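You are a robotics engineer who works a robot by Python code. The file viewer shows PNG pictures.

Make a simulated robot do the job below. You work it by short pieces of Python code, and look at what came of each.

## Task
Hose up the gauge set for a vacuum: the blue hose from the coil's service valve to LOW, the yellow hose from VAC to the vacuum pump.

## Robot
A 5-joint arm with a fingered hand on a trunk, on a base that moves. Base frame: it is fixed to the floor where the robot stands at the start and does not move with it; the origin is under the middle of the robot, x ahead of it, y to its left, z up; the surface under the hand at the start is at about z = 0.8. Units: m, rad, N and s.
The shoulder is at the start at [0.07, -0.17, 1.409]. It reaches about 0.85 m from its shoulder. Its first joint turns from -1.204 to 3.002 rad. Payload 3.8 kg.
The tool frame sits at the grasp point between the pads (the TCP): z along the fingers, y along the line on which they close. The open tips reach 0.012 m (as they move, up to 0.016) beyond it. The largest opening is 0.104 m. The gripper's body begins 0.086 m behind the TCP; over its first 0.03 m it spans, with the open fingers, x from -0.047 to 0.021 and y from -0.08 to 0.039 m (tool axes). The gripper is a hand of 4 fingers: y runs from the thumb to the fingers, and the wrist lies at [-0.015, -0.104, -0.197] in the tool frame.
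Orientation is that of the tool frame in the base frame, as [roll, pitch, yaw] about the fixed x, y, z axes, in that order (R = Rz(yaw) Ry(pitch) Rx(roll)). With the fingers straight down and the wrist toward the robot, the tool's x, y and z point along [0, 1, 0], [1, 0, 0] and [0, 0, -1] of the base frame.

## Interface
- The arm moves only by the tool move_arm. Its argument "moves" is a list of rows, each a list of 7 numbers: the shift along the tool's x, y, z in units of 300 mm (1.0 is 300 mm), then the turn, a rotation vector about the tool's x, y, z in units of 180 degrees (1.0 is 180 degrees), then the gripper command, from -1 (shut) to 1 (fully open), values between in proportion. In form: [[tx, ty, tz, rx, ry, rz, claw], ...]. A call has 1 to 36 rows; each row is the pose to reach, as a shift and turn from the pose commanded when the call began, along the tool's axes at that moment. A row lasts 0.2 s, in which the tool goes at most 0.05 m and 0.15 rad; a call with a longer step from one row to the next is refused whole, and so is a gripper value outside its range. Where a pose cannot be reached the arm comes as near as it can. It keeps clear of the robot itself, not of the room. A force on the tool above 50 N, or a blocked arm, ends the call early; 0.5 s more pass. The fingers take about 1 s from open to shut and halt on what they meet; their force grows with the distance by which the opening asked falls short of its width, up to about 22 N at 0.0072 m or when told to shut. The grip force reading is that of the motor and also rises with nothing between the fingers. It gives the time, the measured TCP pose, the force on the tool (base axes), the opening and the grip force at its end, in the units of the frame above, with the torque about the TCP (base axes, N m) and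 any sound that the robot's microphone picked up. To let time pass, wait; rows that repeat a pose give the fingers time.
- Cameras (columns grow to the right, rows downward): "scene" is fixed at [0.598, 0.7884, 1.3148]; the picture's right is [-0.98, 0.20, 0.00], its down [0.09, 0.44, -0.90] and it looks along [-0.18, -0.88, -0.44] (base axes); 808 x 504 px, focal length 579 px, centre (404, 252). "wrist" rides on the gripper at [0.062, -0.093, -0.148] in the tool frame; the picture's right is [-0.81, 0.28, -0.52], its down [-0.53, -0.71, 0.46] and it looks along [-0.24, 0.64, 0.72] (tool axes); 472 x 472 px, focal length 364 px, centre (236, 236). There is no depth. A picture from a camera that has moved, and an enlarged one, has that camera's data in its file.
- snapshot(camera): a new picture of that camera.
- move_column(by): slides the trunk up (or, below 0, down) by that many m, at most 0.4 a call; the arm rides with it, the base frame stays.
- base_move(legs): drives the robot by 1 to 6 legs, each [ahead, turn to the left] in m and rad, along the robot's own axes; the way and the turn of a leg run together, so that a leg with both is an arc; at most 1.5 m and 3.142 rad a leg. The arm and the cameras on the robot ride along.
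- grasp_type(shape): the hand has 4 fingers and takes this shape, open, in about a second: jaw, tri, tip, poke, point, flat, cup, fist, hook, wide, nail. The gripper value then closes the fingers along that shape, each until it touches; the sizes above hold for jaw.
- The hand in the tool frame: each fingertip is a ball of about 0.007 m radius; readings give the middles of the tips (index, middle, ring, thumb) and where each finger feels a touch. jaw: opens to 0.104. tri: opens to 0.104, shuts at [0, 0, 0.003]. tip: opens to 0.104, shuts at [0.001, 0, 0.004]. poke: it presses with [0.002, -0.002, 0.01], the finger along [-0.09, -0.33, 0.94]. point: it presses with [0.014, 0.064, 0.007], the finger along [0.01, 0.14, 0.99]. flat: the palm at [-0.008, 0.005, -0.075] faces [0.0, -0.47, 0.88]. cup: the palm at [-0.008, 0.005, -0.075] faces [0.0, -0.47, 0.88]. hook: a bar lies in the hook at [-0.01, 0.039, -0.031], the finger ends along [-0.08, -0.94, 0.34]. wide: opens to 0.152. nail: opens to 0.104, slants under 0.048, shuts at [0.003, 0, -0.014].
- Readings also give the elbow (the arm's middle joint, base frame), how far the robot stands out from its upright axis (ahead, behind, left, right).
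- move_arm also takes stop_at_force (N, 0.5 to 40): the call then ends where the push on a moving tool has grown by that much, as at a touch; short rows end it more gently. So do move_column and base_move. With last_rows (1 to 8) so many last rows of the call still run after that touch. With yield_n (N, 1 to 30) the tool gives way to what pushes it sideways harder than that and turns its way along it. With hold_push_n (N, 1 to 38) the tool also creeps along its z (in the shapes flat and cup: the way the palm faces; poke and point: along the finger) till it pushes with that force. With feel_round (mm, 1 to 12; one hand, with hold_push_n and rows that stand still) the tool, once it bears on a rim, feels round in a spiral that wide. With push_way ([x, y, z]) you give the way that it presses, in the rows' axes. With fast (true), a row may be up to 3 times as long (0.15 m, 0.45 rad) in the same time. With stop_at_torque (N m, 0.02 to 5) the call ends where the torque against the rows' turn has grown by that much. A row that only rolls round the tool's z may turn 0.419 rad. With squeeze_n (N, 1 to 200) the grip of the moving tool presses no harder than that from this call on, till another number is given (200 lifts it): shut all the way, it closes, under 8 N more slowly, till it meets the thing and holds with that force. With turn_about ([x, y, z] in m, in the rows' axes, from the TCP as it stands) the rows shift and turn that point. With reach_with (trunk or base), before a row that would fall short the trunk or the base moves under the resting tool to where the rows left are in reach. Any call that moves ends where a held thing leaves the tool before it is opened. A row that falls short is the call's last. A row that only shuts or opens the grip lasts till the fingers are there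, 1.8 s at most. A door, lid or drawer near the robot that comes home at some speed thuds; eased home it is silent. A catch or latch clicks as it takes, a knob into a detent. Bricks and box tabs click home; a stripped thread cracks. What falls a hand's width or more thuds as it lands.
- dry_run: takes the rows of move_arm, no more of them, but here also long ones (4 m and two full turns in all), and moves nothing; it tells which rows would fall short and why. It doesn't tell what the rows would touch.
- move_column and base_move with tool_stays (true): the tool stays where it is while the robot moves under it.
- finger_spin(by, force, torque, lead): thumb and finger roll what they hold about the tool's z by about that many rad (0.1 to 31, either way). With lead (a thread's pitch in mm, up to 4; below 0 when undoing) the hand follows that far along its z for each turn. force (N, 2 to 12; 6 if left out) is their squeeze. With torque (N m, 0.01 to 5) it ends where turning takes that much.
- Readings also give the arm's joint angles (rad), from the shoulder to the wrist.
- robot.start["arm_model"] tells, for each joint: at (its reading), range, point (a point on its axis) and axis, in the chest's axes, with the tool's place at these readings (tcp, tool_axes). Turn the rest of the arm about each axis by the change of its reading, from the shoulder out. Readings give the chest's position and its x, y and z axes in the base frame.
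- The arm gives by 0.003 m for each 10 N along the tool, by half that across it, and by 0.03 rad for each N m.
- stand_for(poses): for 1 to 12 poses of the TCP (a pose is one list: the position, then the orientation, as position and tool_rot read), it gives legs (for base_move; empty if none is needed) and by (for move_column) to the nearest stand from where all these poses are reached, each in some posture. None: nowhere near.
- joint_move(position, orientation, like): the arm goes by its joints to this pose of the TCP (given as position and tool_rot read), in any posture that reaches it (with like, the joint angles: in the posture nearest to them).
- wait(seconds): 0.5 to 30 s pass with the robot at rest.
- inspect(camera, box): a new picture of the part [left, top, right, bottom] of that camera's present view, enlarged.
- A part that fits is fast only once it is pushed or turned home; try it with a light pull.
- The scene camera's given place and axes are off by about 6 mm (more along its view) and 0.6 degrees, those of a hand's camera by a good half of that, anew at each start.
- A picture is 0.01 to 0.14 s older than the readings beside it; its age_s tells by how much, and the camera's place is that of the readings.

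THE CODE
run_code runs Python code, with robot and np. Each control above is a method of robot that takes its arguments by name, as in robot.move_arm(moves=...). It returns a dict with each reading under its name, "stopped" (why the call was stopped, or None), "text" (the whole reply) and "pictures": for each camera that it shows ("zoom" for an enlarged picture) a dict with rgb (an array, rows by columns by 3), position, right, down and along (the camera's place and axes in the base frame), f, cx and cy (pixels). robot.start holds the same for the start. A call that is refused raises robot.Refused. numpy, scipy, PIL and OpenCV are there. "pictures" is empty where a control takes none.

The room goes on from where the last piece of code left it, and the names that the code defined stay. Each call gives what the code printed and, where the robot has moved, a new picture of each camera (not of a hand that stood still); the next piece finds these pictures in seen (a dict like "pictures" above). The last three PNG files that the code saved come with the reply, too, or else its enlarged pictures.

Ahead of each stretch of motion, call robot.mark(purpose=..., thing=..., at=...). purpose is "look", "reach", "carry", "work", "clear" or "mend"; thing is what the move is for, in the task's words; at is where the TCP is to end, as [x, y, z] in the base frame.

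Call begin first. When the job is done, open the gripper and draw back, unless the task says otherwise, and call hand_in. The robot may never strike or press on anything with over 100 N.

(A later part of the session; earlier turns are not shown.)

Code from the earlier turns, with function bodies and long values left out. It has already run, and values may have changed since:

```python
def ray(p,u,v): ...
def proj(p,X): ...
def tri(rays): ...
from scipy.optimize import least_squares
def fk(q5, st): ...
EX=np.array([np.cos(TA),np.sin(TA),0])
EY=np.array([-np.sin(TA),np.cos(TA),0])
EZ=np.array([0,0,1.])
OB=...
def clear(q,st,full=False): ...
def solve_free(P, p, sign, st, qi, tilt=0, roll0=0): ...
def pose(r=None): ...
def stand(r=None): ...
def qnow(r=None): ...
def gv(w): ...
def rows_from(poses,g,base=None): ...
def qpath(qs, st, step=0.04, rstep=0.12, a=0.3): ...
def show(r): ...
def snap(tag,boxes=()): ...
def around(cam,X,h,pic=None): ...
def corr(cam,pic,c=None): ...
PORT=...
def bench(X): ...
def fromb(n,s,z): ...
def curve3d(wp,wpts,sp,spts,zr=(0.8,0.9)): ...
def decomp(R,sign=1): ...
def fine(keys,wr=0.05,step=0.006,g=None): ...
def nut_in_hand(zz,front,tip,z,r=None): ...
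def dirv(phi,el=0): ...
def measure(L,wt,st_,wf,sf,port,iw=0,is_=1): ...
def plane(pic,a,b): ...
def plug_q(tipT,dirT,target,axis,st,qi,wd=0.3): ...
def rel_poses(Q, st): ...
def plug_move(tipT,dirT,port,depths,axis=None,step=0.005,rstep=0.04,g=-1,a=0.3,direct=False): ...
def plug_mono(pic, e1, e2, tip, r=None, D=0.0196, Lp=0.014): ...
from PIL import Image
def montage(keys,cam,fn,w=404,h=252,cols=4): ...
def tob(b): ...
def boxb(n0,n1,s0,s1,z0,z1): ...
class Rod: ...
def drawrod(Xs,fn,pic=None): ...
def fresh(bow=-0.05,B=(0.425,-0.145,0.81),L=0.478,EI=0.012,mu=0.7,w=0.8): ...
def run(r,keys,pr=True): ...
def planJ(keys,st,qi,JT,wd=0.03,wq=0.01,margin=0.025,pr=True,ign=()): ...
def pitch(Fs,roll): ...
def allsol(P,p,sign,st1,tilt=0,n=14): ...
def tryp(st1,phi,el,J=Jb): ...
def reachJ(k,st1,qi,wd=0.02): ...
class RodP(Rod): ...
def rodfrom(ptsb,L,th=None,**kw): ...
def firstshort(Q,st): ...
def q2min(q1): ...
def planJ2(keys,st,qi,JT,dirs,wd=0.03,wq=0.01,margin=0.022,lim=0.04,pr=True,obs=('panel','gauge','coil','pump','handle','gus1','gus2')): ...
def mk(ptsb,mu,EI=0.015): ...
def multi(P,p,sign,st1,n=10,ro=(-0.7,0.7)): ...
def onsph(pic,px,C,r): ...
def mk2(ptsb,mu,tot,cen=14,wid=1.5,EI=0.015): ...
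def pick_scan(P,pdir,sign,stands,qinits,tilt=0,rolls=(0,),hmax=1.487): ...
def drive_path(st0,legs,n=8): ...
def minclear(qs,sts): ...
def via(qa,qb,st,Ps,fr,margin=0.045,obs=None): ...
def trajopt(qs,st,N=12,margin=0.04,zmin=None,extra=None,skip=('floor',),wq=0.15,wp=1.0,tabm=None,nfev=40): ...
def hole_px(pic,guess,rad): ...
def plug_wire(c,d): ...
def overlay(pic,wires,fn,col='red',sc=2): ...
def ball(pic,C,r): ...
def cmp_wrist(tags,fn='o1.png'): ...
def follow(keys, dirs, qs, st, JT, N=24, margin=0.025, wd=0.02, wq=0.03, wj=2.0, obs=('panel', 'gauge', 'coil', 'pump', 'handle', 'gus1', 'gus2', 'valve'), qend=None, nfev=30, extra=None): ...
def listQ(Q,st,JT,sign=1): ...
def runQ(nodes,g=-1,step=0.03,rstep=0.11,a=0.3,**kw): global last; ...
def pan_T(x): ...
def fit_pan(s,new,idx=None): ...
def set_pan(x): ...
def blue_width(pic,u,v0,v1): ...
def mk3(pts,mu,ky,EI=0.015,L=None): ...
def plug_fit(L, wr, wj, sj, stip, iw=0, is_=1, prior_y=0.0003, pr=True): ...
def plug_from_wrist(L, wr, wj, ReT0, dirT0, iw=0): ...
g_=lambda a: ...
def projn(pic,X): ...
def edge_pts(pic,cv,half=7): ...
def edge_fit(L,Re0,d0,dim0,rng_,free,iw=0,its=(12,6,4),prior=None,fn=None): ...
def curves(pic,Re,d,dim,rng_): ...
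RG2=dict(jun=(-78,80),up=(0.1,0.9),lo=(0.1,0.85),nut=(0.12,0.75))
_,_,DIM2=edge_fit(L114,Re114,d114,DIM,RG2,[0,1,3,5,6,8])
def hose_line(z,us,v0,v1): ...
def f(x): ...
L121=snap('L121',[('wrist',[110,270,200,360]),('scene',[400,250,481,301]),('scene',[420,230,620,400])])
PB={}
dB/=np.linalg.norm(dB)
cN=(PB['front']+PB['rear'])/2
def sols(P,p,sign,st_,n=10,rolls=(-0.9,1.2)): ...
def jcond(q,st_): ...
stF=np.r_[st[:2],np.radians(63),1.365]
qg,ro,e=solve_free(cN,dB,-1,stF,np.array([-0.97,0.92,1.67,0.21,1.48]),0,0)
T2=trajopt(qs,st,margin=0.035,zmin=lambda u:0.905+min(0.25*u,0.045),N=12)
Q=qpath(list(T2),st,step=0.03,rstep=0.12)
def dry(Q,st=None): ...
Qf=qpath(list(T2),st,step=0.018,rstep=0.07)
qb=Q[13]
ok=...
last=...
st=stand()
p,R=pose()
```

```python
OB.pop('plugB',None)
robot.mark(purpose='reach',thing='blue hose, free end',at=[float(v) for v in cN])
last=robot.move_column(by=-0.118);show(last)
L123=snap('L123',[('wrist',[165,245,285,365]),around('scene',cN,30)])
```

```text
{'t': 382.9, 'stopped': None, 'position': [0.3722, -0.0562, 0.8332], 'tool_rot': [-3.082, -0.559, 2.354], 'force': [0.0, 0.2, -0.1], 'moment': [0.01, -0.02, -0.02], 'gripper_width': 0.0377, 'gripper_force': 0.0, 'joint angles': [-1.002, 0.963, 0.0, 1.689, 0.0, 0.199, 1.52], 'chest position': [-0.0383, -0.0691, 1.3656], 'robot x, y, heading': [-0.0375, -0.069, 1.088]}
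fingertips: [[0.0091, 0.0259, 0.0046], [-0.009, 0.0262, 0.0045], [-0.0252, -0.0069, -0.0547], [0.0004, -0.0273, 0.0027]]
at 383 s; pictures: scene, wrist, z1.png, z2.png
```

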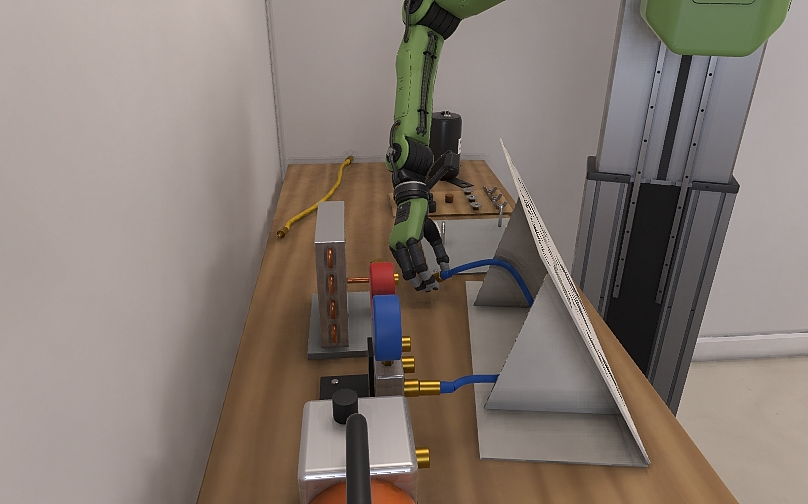

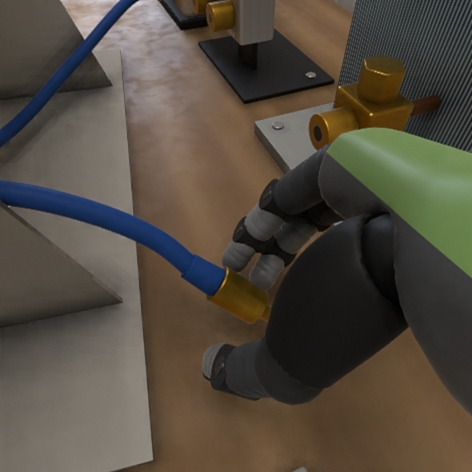

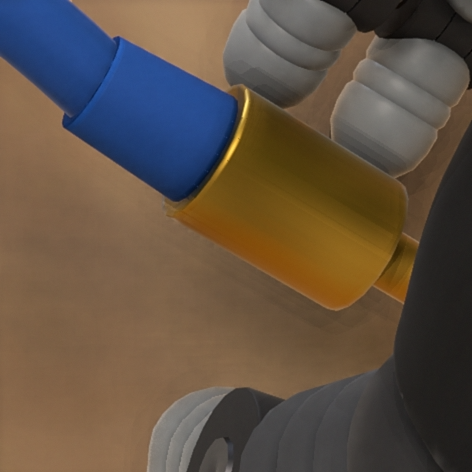

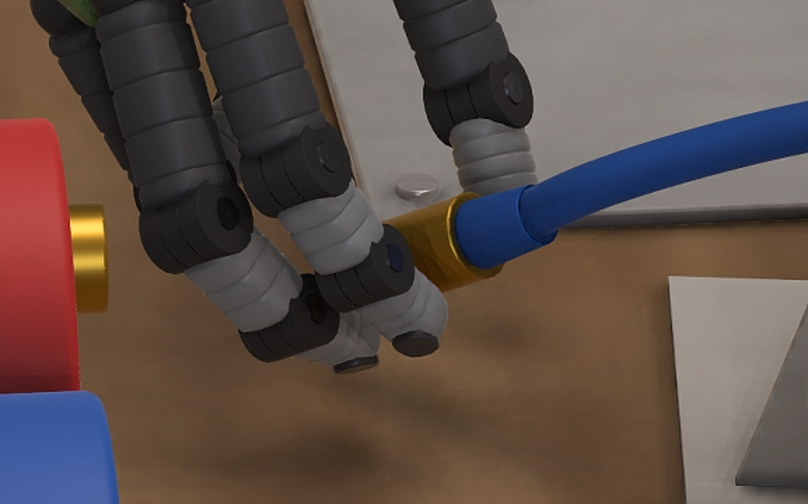

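```python
p,R=pose();w=corr('w',L123['z'][0]);s=corr('s',L121['z'][1]);s['cx']+=12;s['cy']-=6
print('predicted',(R.T@(PB['rear']-p)).round(4),(R.T@dB).round(3))
Re_,e=tri([ray(w,205.5,150),ray(s,421,254)]);J_,e2=tri([ray(w,91,80),ray(s,495,230)]);F_,e3=tri([ray(w,371,249),ray(s,318,287)]);d_=(F_-J_)/np.linalg.norm(F_-J_)
print('with scene',(R.T@(Re_-p)).round(4),(R.T@d_).round(3),e,e2,e3)
ReE,dE,_=edge_fit(L123,R.T@(Re_-p),R.T@d_,DIM2,RG2,range(5),fn='o1.png')
s=corr('s',L123['z'][1]);s['cx']+=10;s['cy']-=5;tips=np.array(last['fingertips'])
overlay(s,plug_wire(Re_+d_*0.01225,d_)+[ball(s,p+R@t,0.007) for t in tips],'o2.png',sc=1)
L124=snap('L124',[around('wrist',PORT['SV'],39)])
```

```text
predicted [ 0.0142  0.0052 -0.0004] [-1.     0.009  0.005]
with scene [ 0.0149  0.006  -0.0009] [-1.    -0.007  0.003] [0.0008155175600350763, 0.0008155175600351221] [0.000662842597310733, 0.0006628425973107385] [0.00041563136727445176, 0.00041563136727439]
rear [ 0.0161  0.0055 -0.0008] dir [-0.997  0.047  0.057] dim [0.0061 0.0072 0.0166 0.0087] rms 0.27 sd [0.0001 0.0002 0.0002 0.0079 0.0108]
at 383 s; pictures: o1.png, o2.png, z1.png
```

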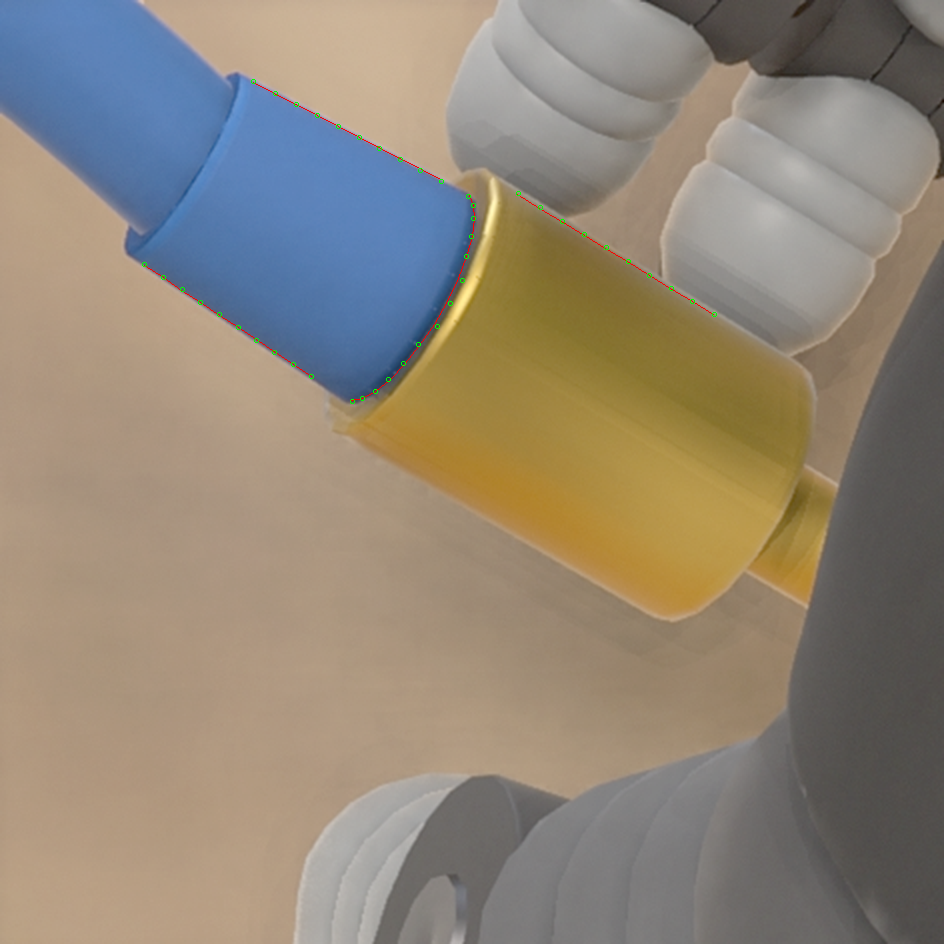

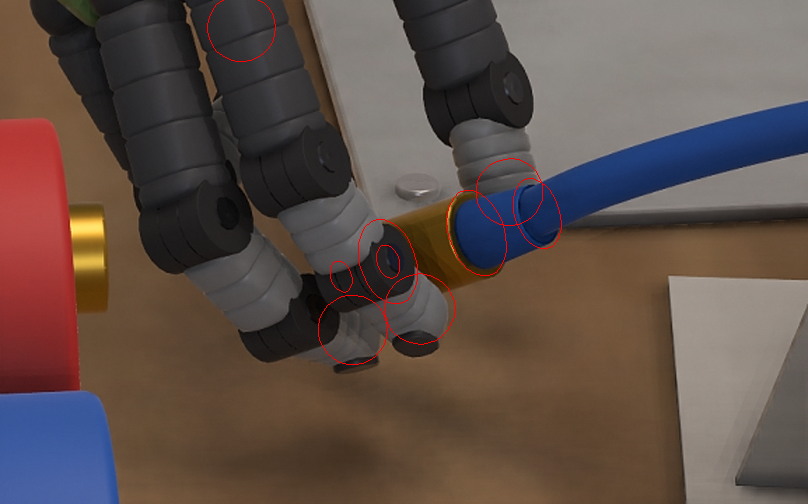

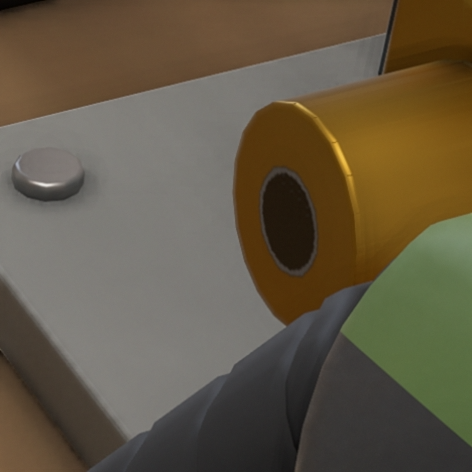

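```python
st=stand();pf,Rf,_=fk(qnow(),st)
q,ro,e=solve_free(pf+Rf@np.array([0.0035,0.0062,-0.0038]),-Rf[:,0],-1,st,qnow(),0,0);print(q,np.degrees(ro),e)
ok=runQ([q],g=gv(0.027),step=0.005,rstep=0.04)
L125=snap('L125',[('wrist',[170,250,290,370])])
p,R=pose();ReE,dE,_=edge_fit(L125,np.array([0.0125,-0.0005,0.003]),np.array([-0.997,0.047,0.057]),DIM2,RG2,range(5),its=(16,8,4),fn='o1.png')
```

```text
[-1.0029  0.9913  1.7035  0.1847  1.5466] 3.846518970575932 9.813100498813869e-10
2 rows; end [ 0.3762 -0.0505  0.8384] [-1.    0.99  1.7   0.18  1.55] {'table': (0.044, 13), 'valve': (0.033, 10), 'coilbase': (0.039, 13)}
every row is in reach
{'t': 383.7, 'stopped': None, 'position': [0.3771, -0.051, 0.8374], 'tool_rot': [-3.067, -0.563, 2.354], 'force': [0.1, 0.0, 0.3], 'moment': [-0.02, 0.05, 0.0], 'gripper_width': 0.0256, 'gripper_force': 0.1, 'joint angles': [-1.009, 1.0, 0.0, 1.702, 0.0, 0.192, 1.555], 'chest position': [-0.0384, -0.0686, 1.3633], 'robot x, y, heading': [-0.0375, -0.069, 1.088]}
fingertips: [[0.009, 0.0179, 0.0044], [-0.009, 0.0197, 0.0034], [-0.0247, -0.0076, -0.056], [0.0002, -0.0186, 0.0022]]
joints allow a turn about the tool's z of: [0.0, 0.0]
rear [ 0.0151 -0.0012  0.0016] dir [-0.997  0.048  0.059] dim [0.0061 0.0072 0.0166 0.0087] rms 0.27 sd [0.0001 0.0001 0.0002 0.0072 0.0106]
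at 384 s; pictures: scene, wrist, z1.png, o1.png
```

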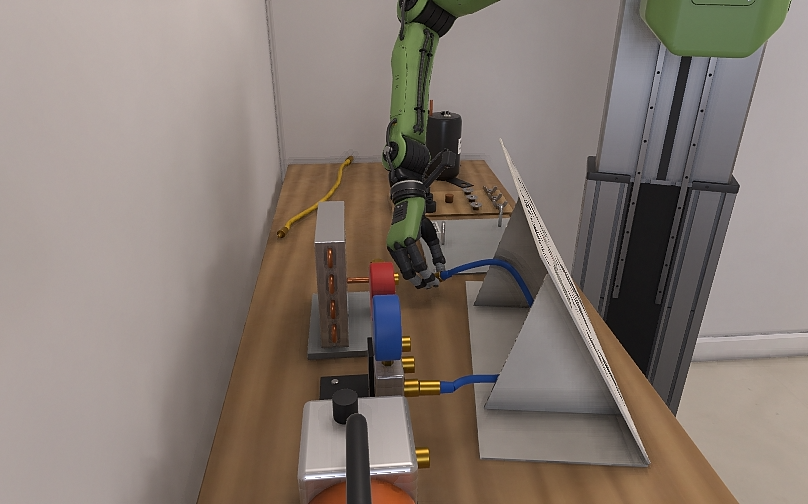

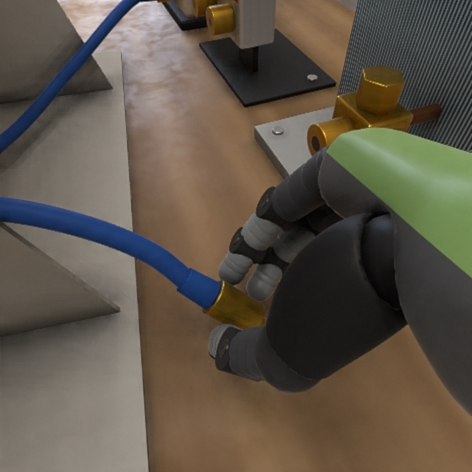

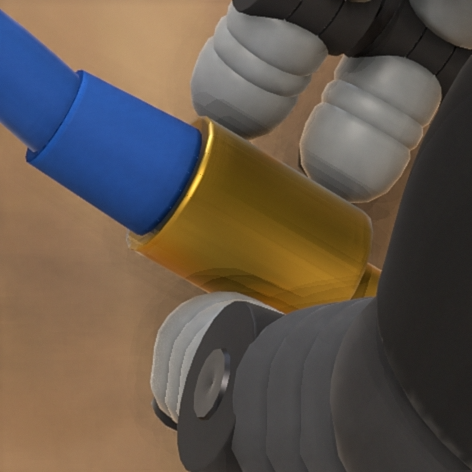

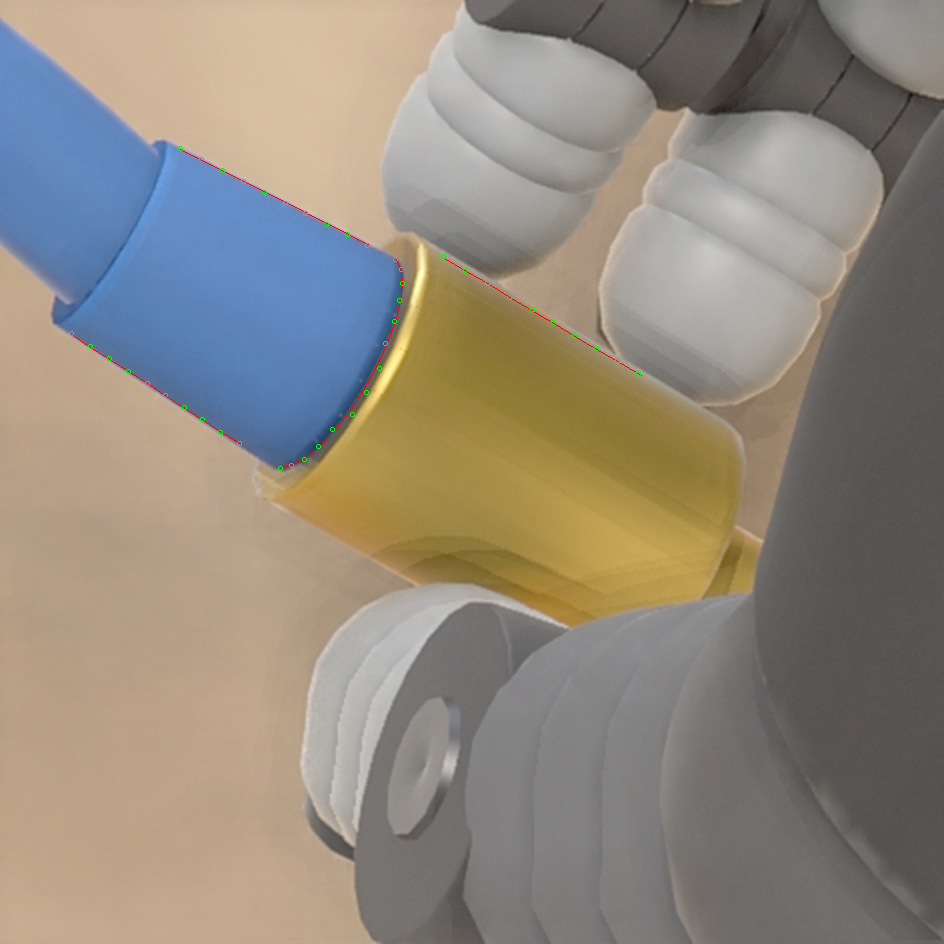

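```python
st=stand();pf,Rf,_=fk(qnow(),st)
q,ro,e=solve_free(pf+Rf@np.array([0.0028,-0.0003,-0.0015]),-Rf[:,0],-1,st,qnow(),0,0)
rows=rows_from(rel_poses([q,q,q],st),[gv(0.026),gv(0.026),-1])
last=robot.move_arm(moves=rows,squeeze_n=200);show(last)
L126=snap('L126',[('wrist',[170,250,290,370])])
ReE,dE,_=edge_fit(L126,np.array([0.0125,-0.001,0.003]),np.array([-0.997,0.047,0.057]),DIM2,RG2,range(5),its=(16,8,4));cmp_wrist(['A6','52','L114','L126'])
```

```text
{'t': 385.3, 'stopped': None, 'position': [0.3758, -0.0502, 0.8396], 'tool_rot': [-3.057, -0.559, 2.36], 'force': [0.3, 0.5, -0.1], 'moment': [0.0, -0.01, 0.02], 'gripper_width': 0.0134, 'gripper_force': 21.9, 'joint angles': [-1.018, 1.018, 0.0, 1.717, 0.0, 0.18, 1.562], 'chest position': [-0.0385, -0.0686, 1.3633], 'robot x, y, heading': [-0.0375, -0.069, 1.088]}
mean force: [-0.16, -0.17, 0.08]
fingertips: [[0.0075, 0.0121, 0.0035], [-0.0083, 0.0125, 0.0035], [-0.0248, -0.007, -0.0588], [0.0, -0.0142, 0.002]]
touch: [[0.008, 0.0081, 0.0033], [-0.0094, 0.0079, 0.0025], -, [-0.0001, -0.0099, 0.0031]]
joints allow a turn about the tool's z of: [0.0, 0.0]
rear [ 0.0115 -0.0022  0.0035] dir [-0.999  0.003  0.037] dim [0.0061 0.0072 0.0166 0.0087] rms 0.17 sd [0.0001 0.0001 0.0001 0.0033 0.0049]
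at 385 s; pictures: scene, wrist, z1.png, o1.png
```

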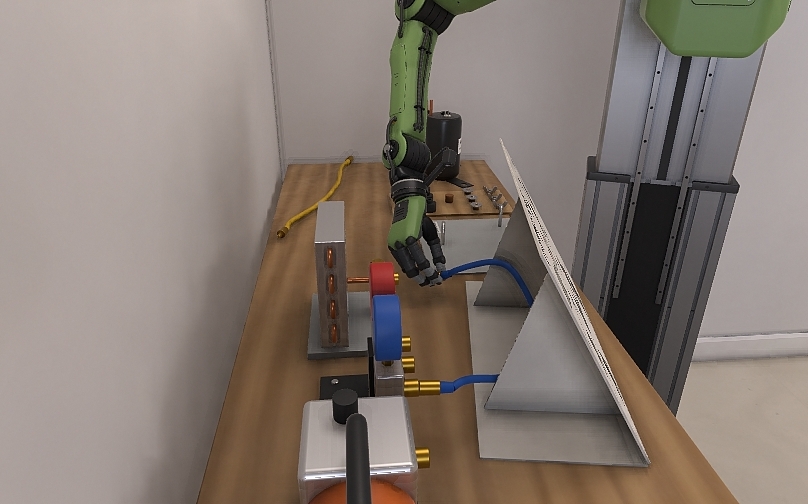

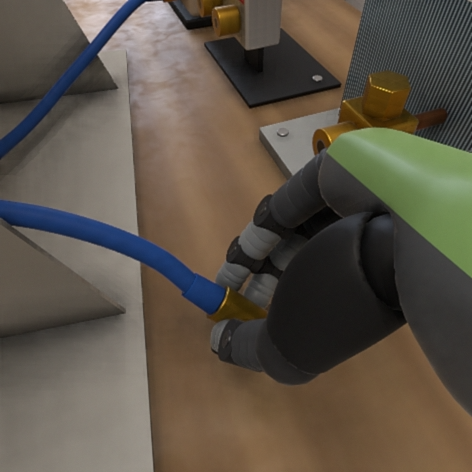

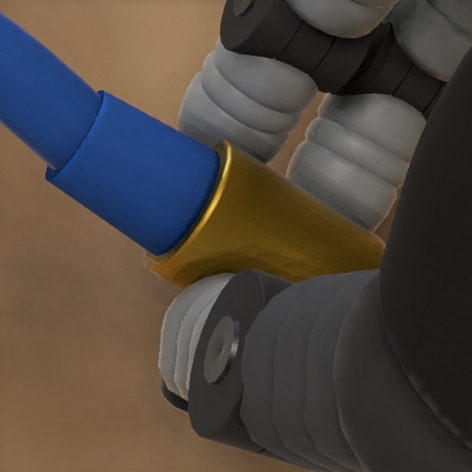

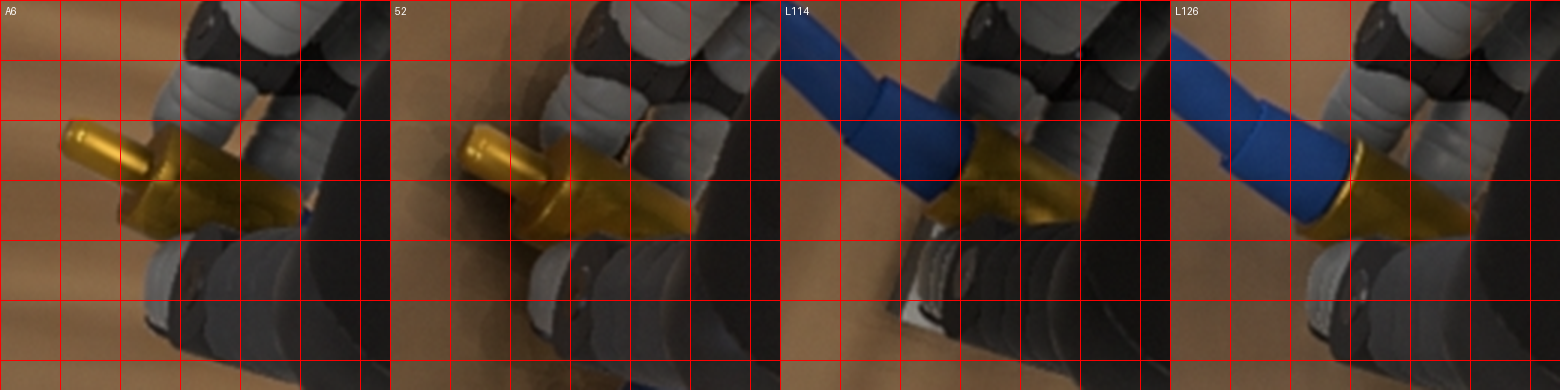

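```python
st=stand();pf,Rf,_=fk(qnow(),st)
ReT=np.array([0.0112,-0.002,0.0035]);dirT=np.array([-1,-0.045,-0.02]);dirT/=np.linalg.norm(dirT);tipT=ReT+0.0385*dirT;JB=ReT-0.0161*dirT
qe,e=plug_q(tipT,dirT,PORT['SV']-EX*0.009,EX,st,np.array([-0.97,1.22,1.92,-0.07,0.92]));pe,Re_,_=fk(qe,st);print(qe,e,decomp(Re_,-1),clear(qe,st,True),jcond(qe,st))
for dd in (0,0.007,0.014):
    q,e=plug_q(tipT,dirT,PORT['SV']+EX*dd,EX,st,qe);print(dd,q.round(3),round(e,5),decomp(fk(q,st)[1],-1),clear(q,st,True))
Q=qpath([qnow(),qe],st,step=0.012,rstep=0.08)
for q in Q:
    p_,r_,_=fk(q,st);print(q.round(2),'J',bench(p_+r_@JB).round(3),'tip',bench(p_+r_@tipT).round(3),{k:v for k,v in clear(q,st,True).items() if v[0]<0.03})
```

```text
[-0.9682  1.2372  1.8859  0.0042  0.9094] 6.564244537644178e-09 {'phi': np.float64(-3.1), 'tilt': np.float64(-0.8), 'roll': np.float64(-6.6)} {'valve': (0.02, 13)} 0.016861986713719322
0 [-0.964  1.251  1.859  0.029  0.924] 0.0 {'phi': np.float64(-3.1), 'tilt': np.float64(-0.8), 'roll': np.float64(-6.6)} {'coil': (0.055, 2), 'valve': (0.013, 13)}
0.007 [-0.959  1.259  1.837  0.051  0.933] 0.0 {'phi': np.float64(-3.1), 'tilt': np.float64(-0.8), 'roll': np.float64(-6.7)} {'coil': (0.048, 2), 'valve': (0.008, 13)}
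0.014 [-0.953  1.265  1.814  0.075  0.939] 0.0 {'phi': np.float64(-3.1), 'tilt': np.float64(-0.8), 'roll': np.float64(-6.9)} {'coil': (0.042, 2), 'valve': (0.005, 13)}
[-1.02  1.02  1.72  0.18  1.55] J [0.358 0.003 0.851] tip [ 0.394 -0.028  0.824] {}
[-1.01  1.03  1.73  0.17  1.52] J [0.359 0.005 0.852] tip [ 0.396 -0.024  0.825] {}
[-1.01  1.05  1.74  0.16  1.47] J [0.36  0.008 0.853] tip [ 0.4   -0.02   0.828] {'valve': (0.028, 10)}
[-1.01  1.07  1.76  0.14  1.41] J [0.362 0.012 0.854] tip [ 0.404 -0.013  0.831] {'valve': (0.026, 10)}
[-1.    1.09  1.77  0.12  1.35] J [0.364 0.016 0.856] tip [ 0.409 -0.007  0.835] {'valve': (0.024, 8)}
[-1.    1.11  1.79  0.11  1.29] J [0.366 0.02  0.857] tip [0.414 0.    0.839] {'valve': (0.018, 8)}
[-0.99  1.13  1.8   0.09  1.24] J [0.368 0.024 0.859] tip [0.418 0.007 0.843] {'valve': (0.014, 8)}
[-0.99  1.15  1.82  0.08  1.18] J [0.371 0.028 0.861] tip [0.422 0.014 0.848] {'valve': (0.014, 8)}
[-0.98  1.17  1.83  0.06  1.12] J [0.373 0.032 0.862] tip [0.426 0.021 0.852] {'valve': (0.016, 13)}
[-0.98  1.19  1.85  0.04  1.06] J [0.376 0.036 0.864] tip [0.43  0.028 0.857] {'valve': (0.016, 13)}
[-0.98  1.21  1.86  0.03  1.  ] J [0.379 0.04  0.867] tip [0.433 0.035 0.862] {'valve': (0.016, 13)}
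[-0.97  1.22  1.87  0.02  0.96] J [0.381 0.043 0.868] tip [0.436 0.041 0.866] {'valve': (0.017, 13)}
[-0.97  1.23  1.88  0.01  0.93] J [0.383 0.045 0.87 ] tip [0.437 0.044 0.869] {'valve': (0.019, 13)}
[-0.97  1.24  1.89  0.    0.91] J [0.383 0.046 0.87 ] tip [0.438 0.046 0.87 ] {'valve': (0.02, 13)}
at 385 s; pictures: none, as the robot has not moved
```

```python
robot.mark(purpose='carry',thing='blue hose, free end',at=[float(v) for v in pe])
ok=runQ([qe],step=0.014,rstep=0.085)
L127=snap('L127',[('wrist',[170,250,290,370]),('scene',[372,253,453,304]),('wrist',[310,330,440,460])])
```

```text
14 rows; end [0.4135 0.0068 0.8739] [-0.97  1.24  1.89  0.    0.91] {'table': (0.048, 13), 'valve': (0.014, 8), 'coilbase': (0.042, 13)}
every row is in reach
{'t': 388.5, 'stopped': None, 'position': [0.415, 0.0069, 0.8756], 'tool_rot': [3.025, -0.016, 3.079], 'force': [0.0, -1.2, 0.1], 'moment': [0.04, -0.01, 0.02], 'gripper_width': 0.0112, 'gripper_force': 21.4, 'joint angles': [-0.965, 1.234, 0.0, 1.887, 0.0, 0.0, 0.915], 'chest position': [-0.0385, -0.0686, 1.3638], 'robot x, y, heading': [-0.0375, -0.069, 1.088]}
fingertips: [[0.0075, 0.0121, 0.0035], [-0.0093, 0.0116, 0.0035], [-0.0242, -0.0039, -0.0652], [0.0, -0.0142, 0.002]]
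touch: [[0.0076, 0.0074, 0.0027], [-0.0096, 0.0074, 0.0023], -, [-0.0002, -0.0105, 0.0035]]
joints allow a turn about the tool's z of: [0.0, 0.0]
at 389 s; pictures: scene, wrist, z1.png, z2.png, z3.png
```

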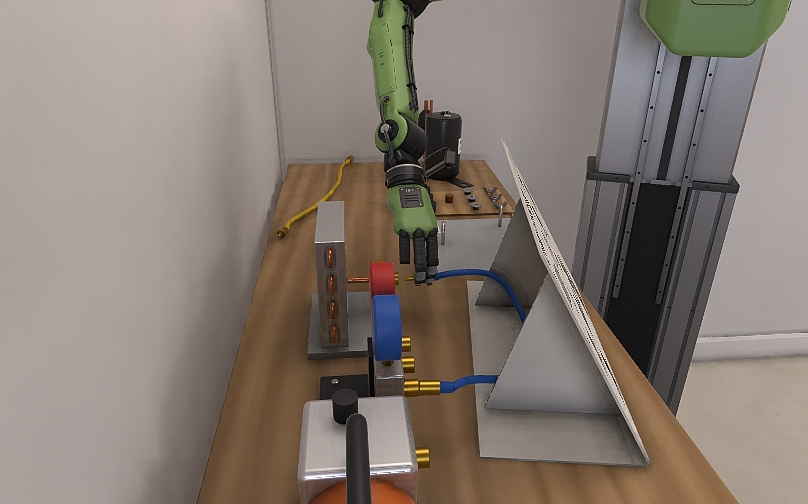

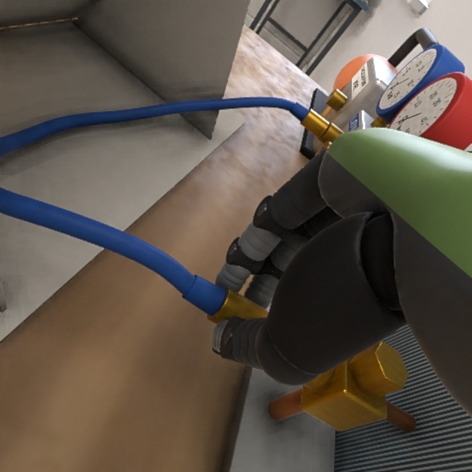

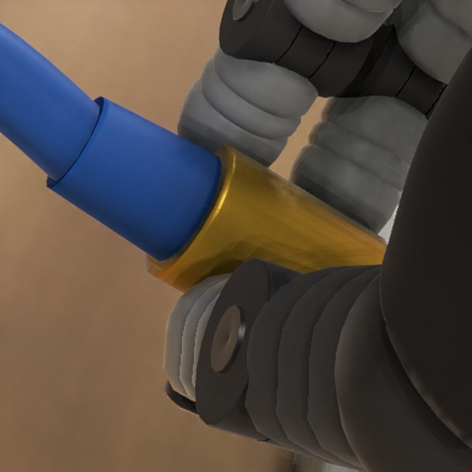

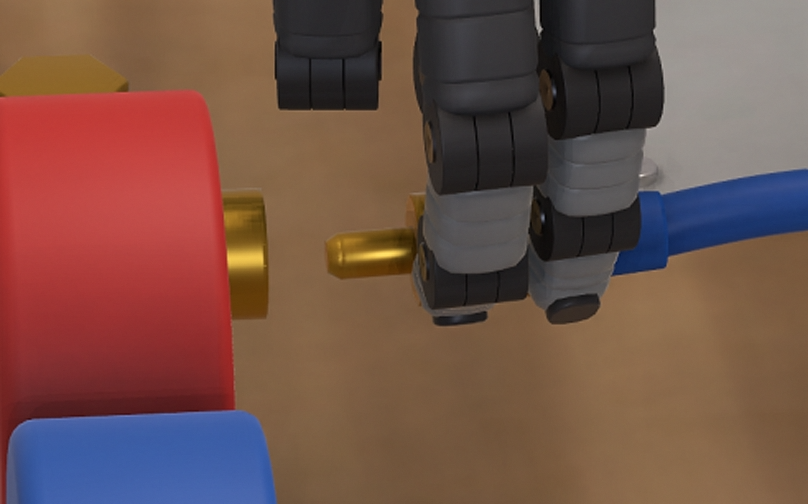

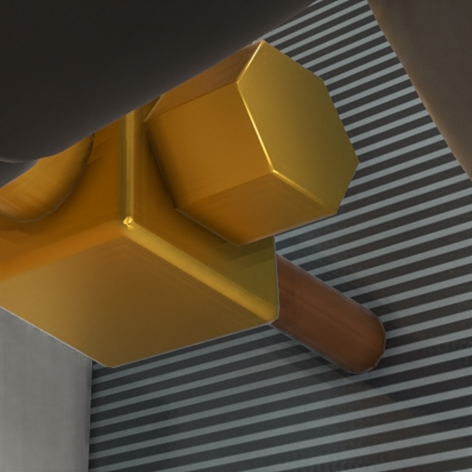

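```python
def axis_offset(L,wr,wj,stip,sj,sport,pipe_up,pipe_lo,iw=0,is_=1,iv=2,pr=True):
    w=corr('w',L['z'][iw]);s=corr('s',L['z'][is_]);v=corr('w',L['z'][iv]);p,R=pose(L['r'])
    # plug: line in both views
    def f(x):
        d=EX+x[3]*EY+x[4]*EZ;d/=np.linalg.norm(d);X=lambda a:x[:3]+a*d
        a=(np.array(wr)-wj)/np.linalg.norm(np.array(wr)-wj);nw=np.array([-a[1],a[0]])
        return np.r_[(proj(w,X(0))-wr)@nw,(proj(w,X(-0.0161))-wj)@nw,0.3*(proj(w,X(0))-wr)@a,(proj(s,X(0.0385))-stip)*[0.5,1],(proj(s,X(-0.0161))-sj)*[0.3,1]]
    r=least_squares(f,np.r_[p+R@ReT,0,0],x_scale=[1e-3]*3+[0.02]*2);d=EX+r.x[3]*EY+r.x[4]*EZ;d/=np.linalg.norm(d);T=r.x[:3]+0.0385*d
    # port: face centre in the scene, axis through the pipe in the wrist view
    def g(x):
        P=x[:3];res=list(proj(s,P)-sport)
        for pts_,sg in ((pipe_up,1),(pipe_lo,-1)):
            for px in pts_:
                o,rd=ray(v,*px);nn=np.cross(rd,EX);nn/=np.linalg.norm(nn);nn*=np.sign(-nn@v['down']);res.append(((o-P)@nn-sg*x[3])/1.3e-4)
        return res
    r2=least_squares(g,np.r_[PORT['SV'],0.005],x_scale=1e-3);P=r2.x[:3]
    if pr: print('tip-port (n,s,z) mm',(bench(T-P)*1e3).round(1),'dir',bench(d).round(3),'port',bench(P).round(4),'pipe r',r2.x[3].round(4),'res',r.fun.round(1),r2.fun.round(1),'| in tool',(R.T@(T-p)).round(4),(R.T@d).round(3))
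    return T,d,P
T_,d_,P_=axis_offset(L127,((146+234)/2,(270+146)/2),((47+103)/2,(186+97)/2),(326,257),(667,230),(267,254.5),[(280,257),(372,312)],[(274,325),(348,371)])
v=corr('w',L127['z'][2]);th=np.linspace(0,2*np.pi,37)[:,None]
circ=lambda c,r:c+r*(np.cos(th)*EY+np.sin(th)*EZ)
hexa=P_+EX*0.0322+EZ*0.0335+0.0122*(np.cos(th[::6]+0.0)*EX+np.sin(th[::6]+0.0)*EY)
overlay(v,[circ(P_+EX*0.019,0.0102),circ(P_+EX*0.05,0.005),circ(P_+EX*0.078,0.005),hexa],'o1.png');0
```

```text
tip-port (n,s,z) mm [-9.1  3.2  0.8] dir [ 0.999  0.039 -0.014] port [0.4476 0.0455 0.8695] pipe r 0.0046 res [-0.  -0.  -1.5 -0.3 -0.  -1.5 -0.1] [-0.  -0.  -0.7  0.7  0.8 -0.8] | in tool [-0.0264 -0.0017  0.0047] [-1.     0.001 -0.002]
at 389 s; pictures: o1.png
```

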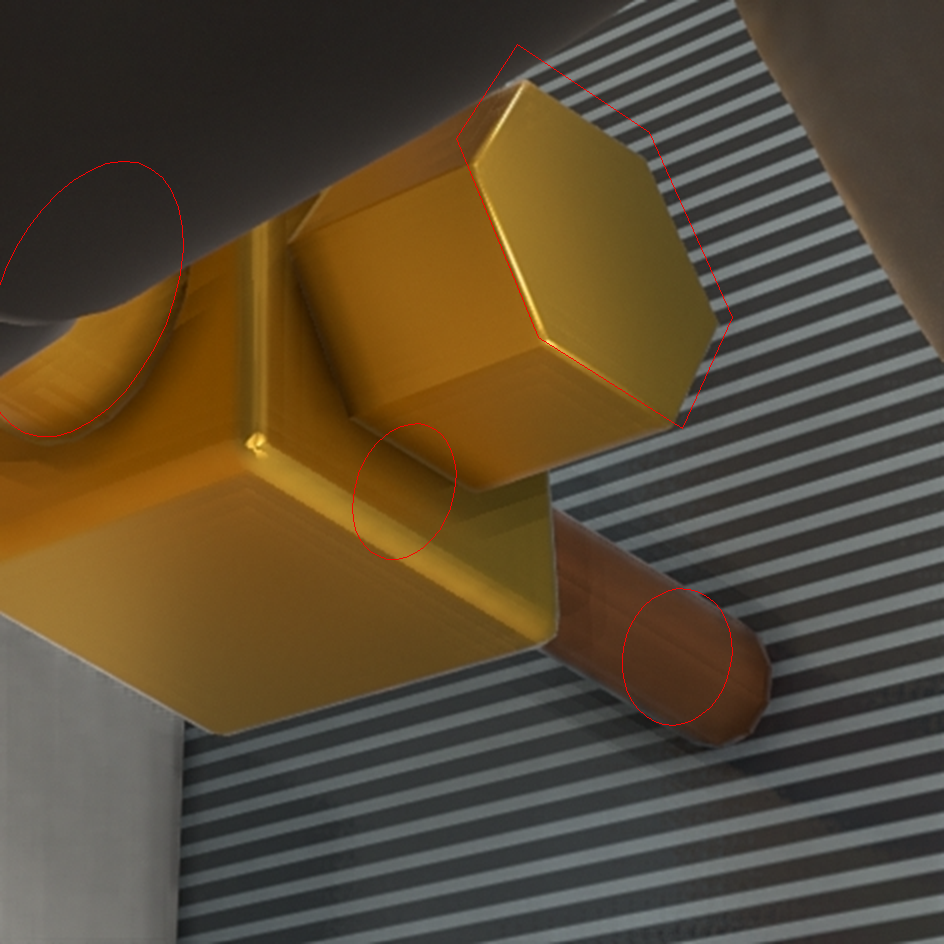

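```python
def wrist_pts(L,Re0,iw=0,rg=RG2):
    Re_,d_,_=edge_fit(L,Re0,np.array([-0.999,0.02,0.04]),DIM2,rg,range(5),iw=iw,its=(14,8,4));w=corr('w',L['z'][iw]);p,R=pose(L['r'])
    return proj(w,p+R@Re_),proj(w,p+R@(Re_-0.0161*d_))
wr,wj=wrist_pts(L127,np.array([0.0115,-0.0022,0.0035]));print(wr,wj)
T_,d_,P_=axis_offset(L127,wr,wj,(326,257),(667,230),(267,254.5),[(280,257),(372,312)],[(274,325),(348,371)])
```

```text
rear [ 0.012  -0.0015  0.0051] dir [-0.997  0.041  0.065] dim [0.0061 0.0072 0.0166 0.0087] rms 0.32 sd [0.0001 0.0002 0.0003 0.0099 0.015 ]
[185.5396 205.5509] [ 76.1268 142.2689]
tip-port (n,s,z) mm [-9.3  3.1  0.8] dir [ 0.999  0.038 -0.014] port [0.4476 0.0455 0.8695] pipe r 0.0046 res [ 0.1 -0.1 -0.5  0.3 -0.  -1.1 -0. ] [-0.  -0.  -0.7  0.7  0.8 -0.8] | in tool [-0.0262 -0.0017  0.0047] [-1.    -0.    -0.002]
at 389 s; pictures: none, as the robot has not moved
```

```python
st=stand();p,R=pose();tipT=R.T@(T_-p);dirT=R.T@d_;ReT=tipT-0.0385*dirT
q,e=plug_q(tipT,dirT,P_-EX*0.003,EX,st,qnow());print(q,e)
robot.mark(purpose='work',thing='blue hose onto the service valve',at=[float(v) for v in PORT['SV']-EX*0.012])
ok=runQ([q],step=0.005,rstep=0.04)
L128=snap('L128',[('wrist',[170,250,290,370]),('scene',[372,253,453,304]),('wrist',[300,325,430,455])])
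```

```text
[-0.967   1.248   1.9011 -0.0629  0.9463] 4.832941286205568e-09
2 rows; end [0.4197 0.0052 0.8734] [-0.97  1.25  1.9  -0.06  0.95] {'valve': (0.014, 13), 'panel': (0.06, 4)}
every row is in reach
{'t': 389.4, 'stopped': None, 'position': [0.4209, 0.0044, 0.8737], 'tool_rot': [3.055, -0.006, 3.05], 'force': [-0.3, -0.7, -0.4], 'moment': [0.05, 0.01, 0.0], 'gripper_width': 0.0112, 'gripper_force': 21.3, 'joint angles': [-0.969, 1.25, 0.0, 1.894, 0.0, -0.047, 0.942], 'chest position': [-0.0385, -0.0688, 1.3638], 'robot x, y, heading': [-0.0375, -0.069, 1.088]}
fingertips: [[0.0075, 0.0121, 0.0035], [-0.0093, 0.0116, 0.0035], [-0.0242, -0.0039, -0.0652], [0.0, -0.0142, 0.002]]
touch: [[0.0079, 0.0076, 0.0033], [-0.0091, 0.0066, 0.0026], -, [-0.0006, -0.0101, 0.0032]]
joints allow a turn about the tool's z of: [0.0, 0.0]
at 389 s; pictures: scene, wrist, z1.png, z2.png, z3.png
```

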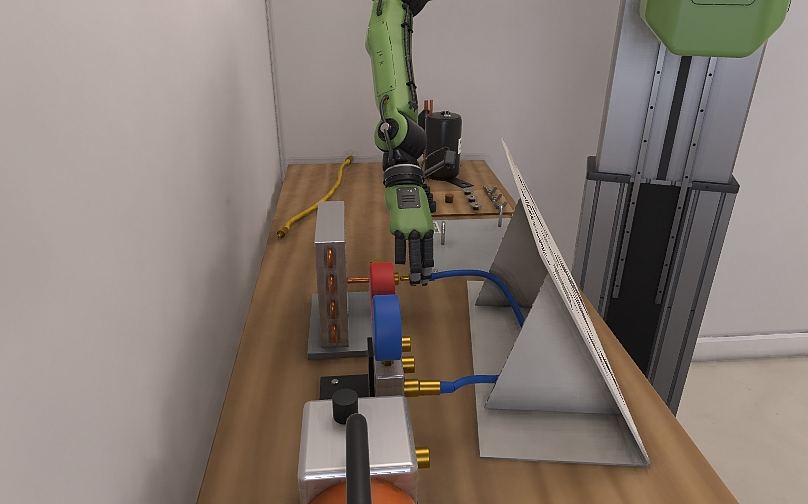

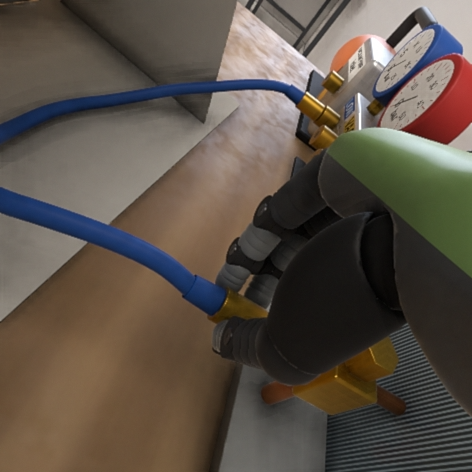

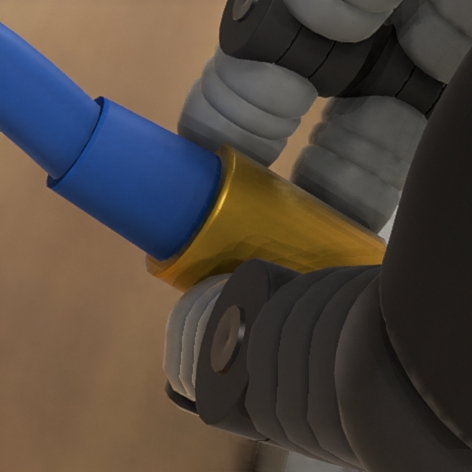

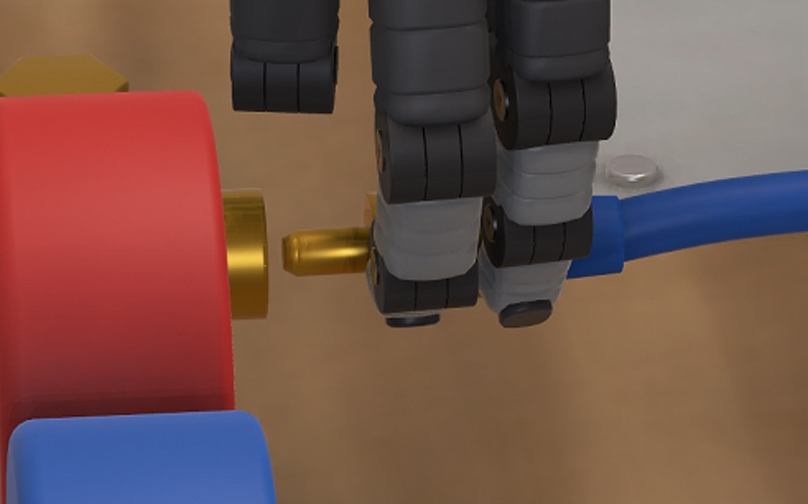

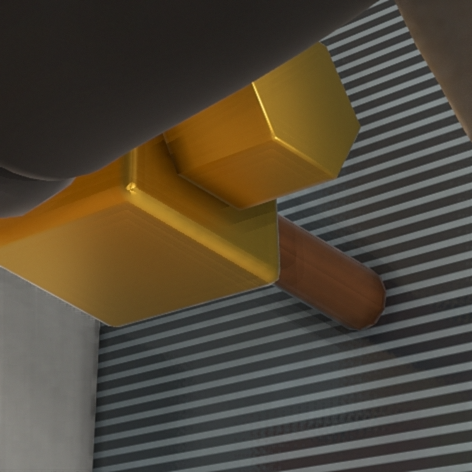

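```python
T_,d_,P_=axis_offset(L128,wr,wj,(282,253.5),(623,234.5),(267,254.5),[(281,216),(372,270)],[(276,284),(347,328)])
Image.fromarray(g_(L128['z'][2]['rgb'])).crop((250,190,400,340)).resize((900,900),Image.LANCZOS).save('o1.png')
```

```text
tip-port (n,s,z) mm [-2.3 -0.7 -0.3] dir [ 1.     0.012 -0.002] port [0.4477 0.0471 0.8704] pipe r 0.0046 res [-0.   0.  -1.8 -0.6 -0.  -1.3 -0.1] [-0.  -0.  -0.3  0.3  1.3 -1.3] | in tool [-0.0272 -0.0011  0.0034] [-1.     0.003 -0.004]
at 389 s; pictures: o1.png
```

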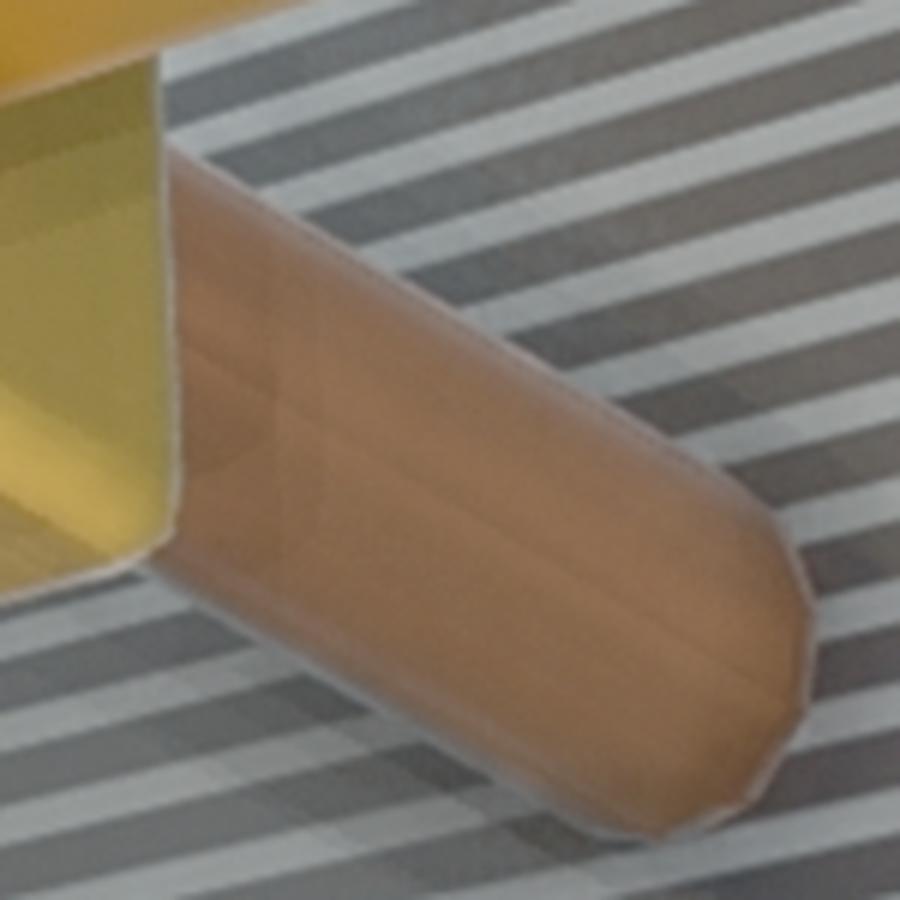

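```python
st=stand();p,R=pose();tipT=R.T@(T_-p);dirT=R.T@d_
rows,okk,cl=plug_move(tipT,dirT,P_-EY*0.0001,[-0.0008,0.0025,0.007],direct=True)
if okk:
    last=robot.move_arm(moves=rows,stop_at_force=3.5);show(last)
    L129=snap('L129',[('wrist',[170,250,290,370]),('scene',[372,253,453,304])])
```

```text
-0.0008 [-0.966  1.25   1.897 -0.061  0.951] 0.0 {'valve': (0.012, 13)}
0.0025 [-0.964  1.256  1.888 -0.052  0.956] 0.0 {'coil': (0.057, 8), 'valve': (0.01, 13)}
0.007 [-0.962  1.263  1.874 -0.039  0.964] 0.0 {'coil': (0.052, 8), 'valve': (0.007, 13)}
3 every row is in reach
{'t': 390.3, 'stopped': None, 'position': [0.4295, 0.0041, 0.8755], 'tool_rot': [3.064, 0.005, 3.031], 'force': [-1.9, -0.7, -1.0], 'moment': [0.02, 0.03, 0.03], 'gripper_width': 0.0112, 'gripper_force': 22.4, 'joint angles': [-0.962, 1.262, 0.0, 1.887, 0.0, -0.061, 0.963], 'chest position': [-0.0388, -0.0689, 1.3638], 'robot x, y, heading': [-0.0375, -0.069, 1.088]}
fingertips: [[0.0075, 0.0121, 0.0035], [-0.0093, 0.0116, 0.0035], [-0.0242, -0.0039, -0.0652], [0.0, -0.0142, 0.002]]
touch: [[0.0081, 0.0072, 0.0028], [-0.0094, 0.0073, 0.0033], -, [-0.0006, -0.0102, 0.0033]]
joints allow a turn about the tool's z of: [0.0, 0.0]
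at 390 s; pictures: scene, wrist, z1.png, z2.png
```

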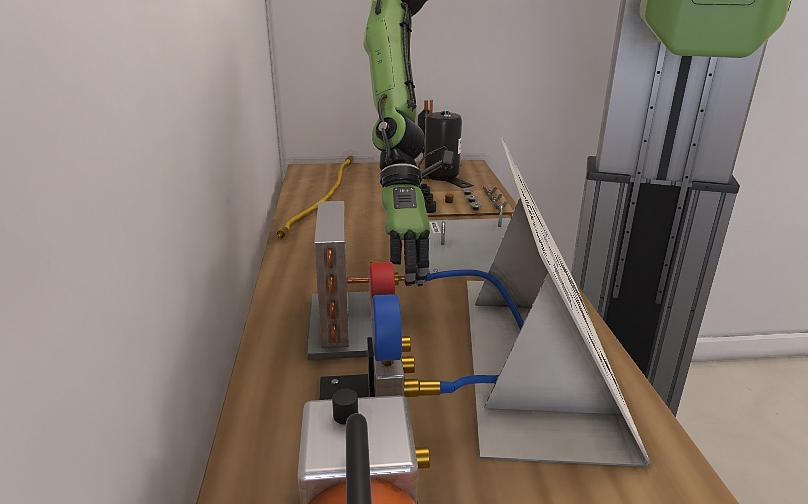

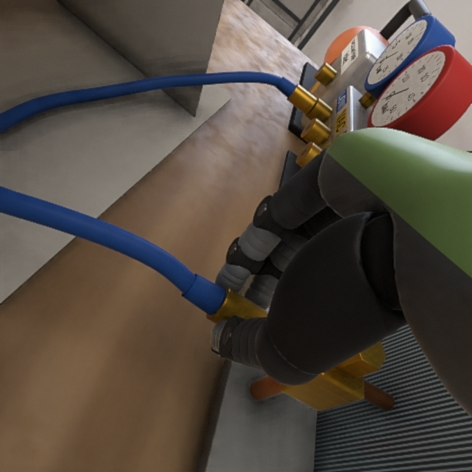

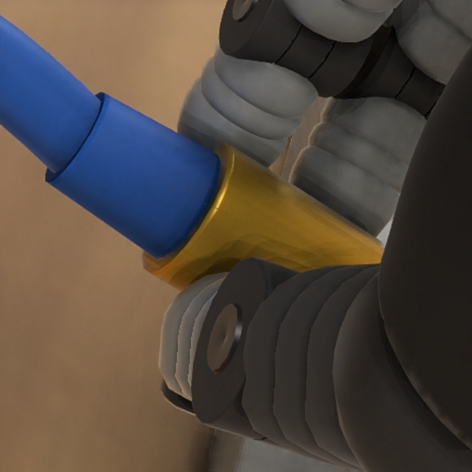

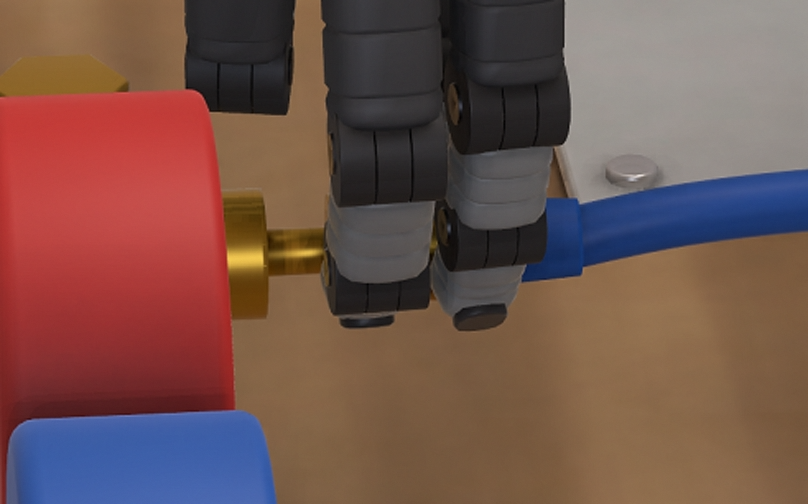

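```python
st=stand();p,R=pose();Pv=p+R@tipT-EX*0.0045
rows,okk,cl=plug_move(tipT,dirT,Pv,[0.008,0.0115,0.015,0.018,0.021],direct=True)
if okk:
    last=robot.move_arm(moves=rows,stop_at_force=12);show(last)
    L130=snap('L130',[('wrist',[170,250,290,370]),('scene',[372,253,453,304])])
```

```text
0.008 [-0.962  1.271  1.867 -0.029  0.972] 0.0 {'coil': (0.05, 6), 'valve': (0.006, 13)}
0.0115 [-0.96   1.275  1.856 -0.018  0.977] 0.0 {'coil': (0.047, 6), 'valve': (0.005, 13)}
0.015 [-0.958  1.279  1.845 -0.007  0.981] 0.0 {'coil': (0.043, 6), 'valve': (0.004, 13)}
0.018 [-0.956  1.282  1.835  0.003  0.984] 0.0 {'coil': (0.04, 6), 'valve': (0.004, 13)}
0.021 [-0.953  1.284  1.825  0.014  0.987] 0.0 {'coil': (0.037, 6), 'valve': (0.004, 13)}
5 every row is in reach
{'t': 391.8, 'stopped': None, 'position': [0.4398, 0.0031, 0.8774], 'tool_rot': [3.054, -0.013, 3.045], 'force': [-12.5, -0.9, -2.4], 'moment': [-0.01, 0.03, 0.08], 'gripper_width': 0.0105, 'gripper_force': 22.1, 'joint angles': [-0.958, 1.288, 0.0, 1.833, 0.0, 0.016, 0.991], 'chest position': [-0.0403, -0.0693, 1.3654], 'robot x, y, heading': [-0.0375, -0.069, 1.088]}
fingertips: [[0.0075, 0.0121, 0.0035], [-0.0101, 0.0107, 0.0041], [-0.0242, -0.0039, -0.0652], [0.0062, -0.0149, 0.0027]]
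touch: [[0.0071, 0.0087, 0.0039], [-0.0081, 0.0072, 0.0037], -, [0.0048, -0.0101, 0.0035]]
joints allow a turn about the tool's z of: [0.0, 0.0]
at 392 s; pictures: scene, wrist, z1.png, z2.png
```

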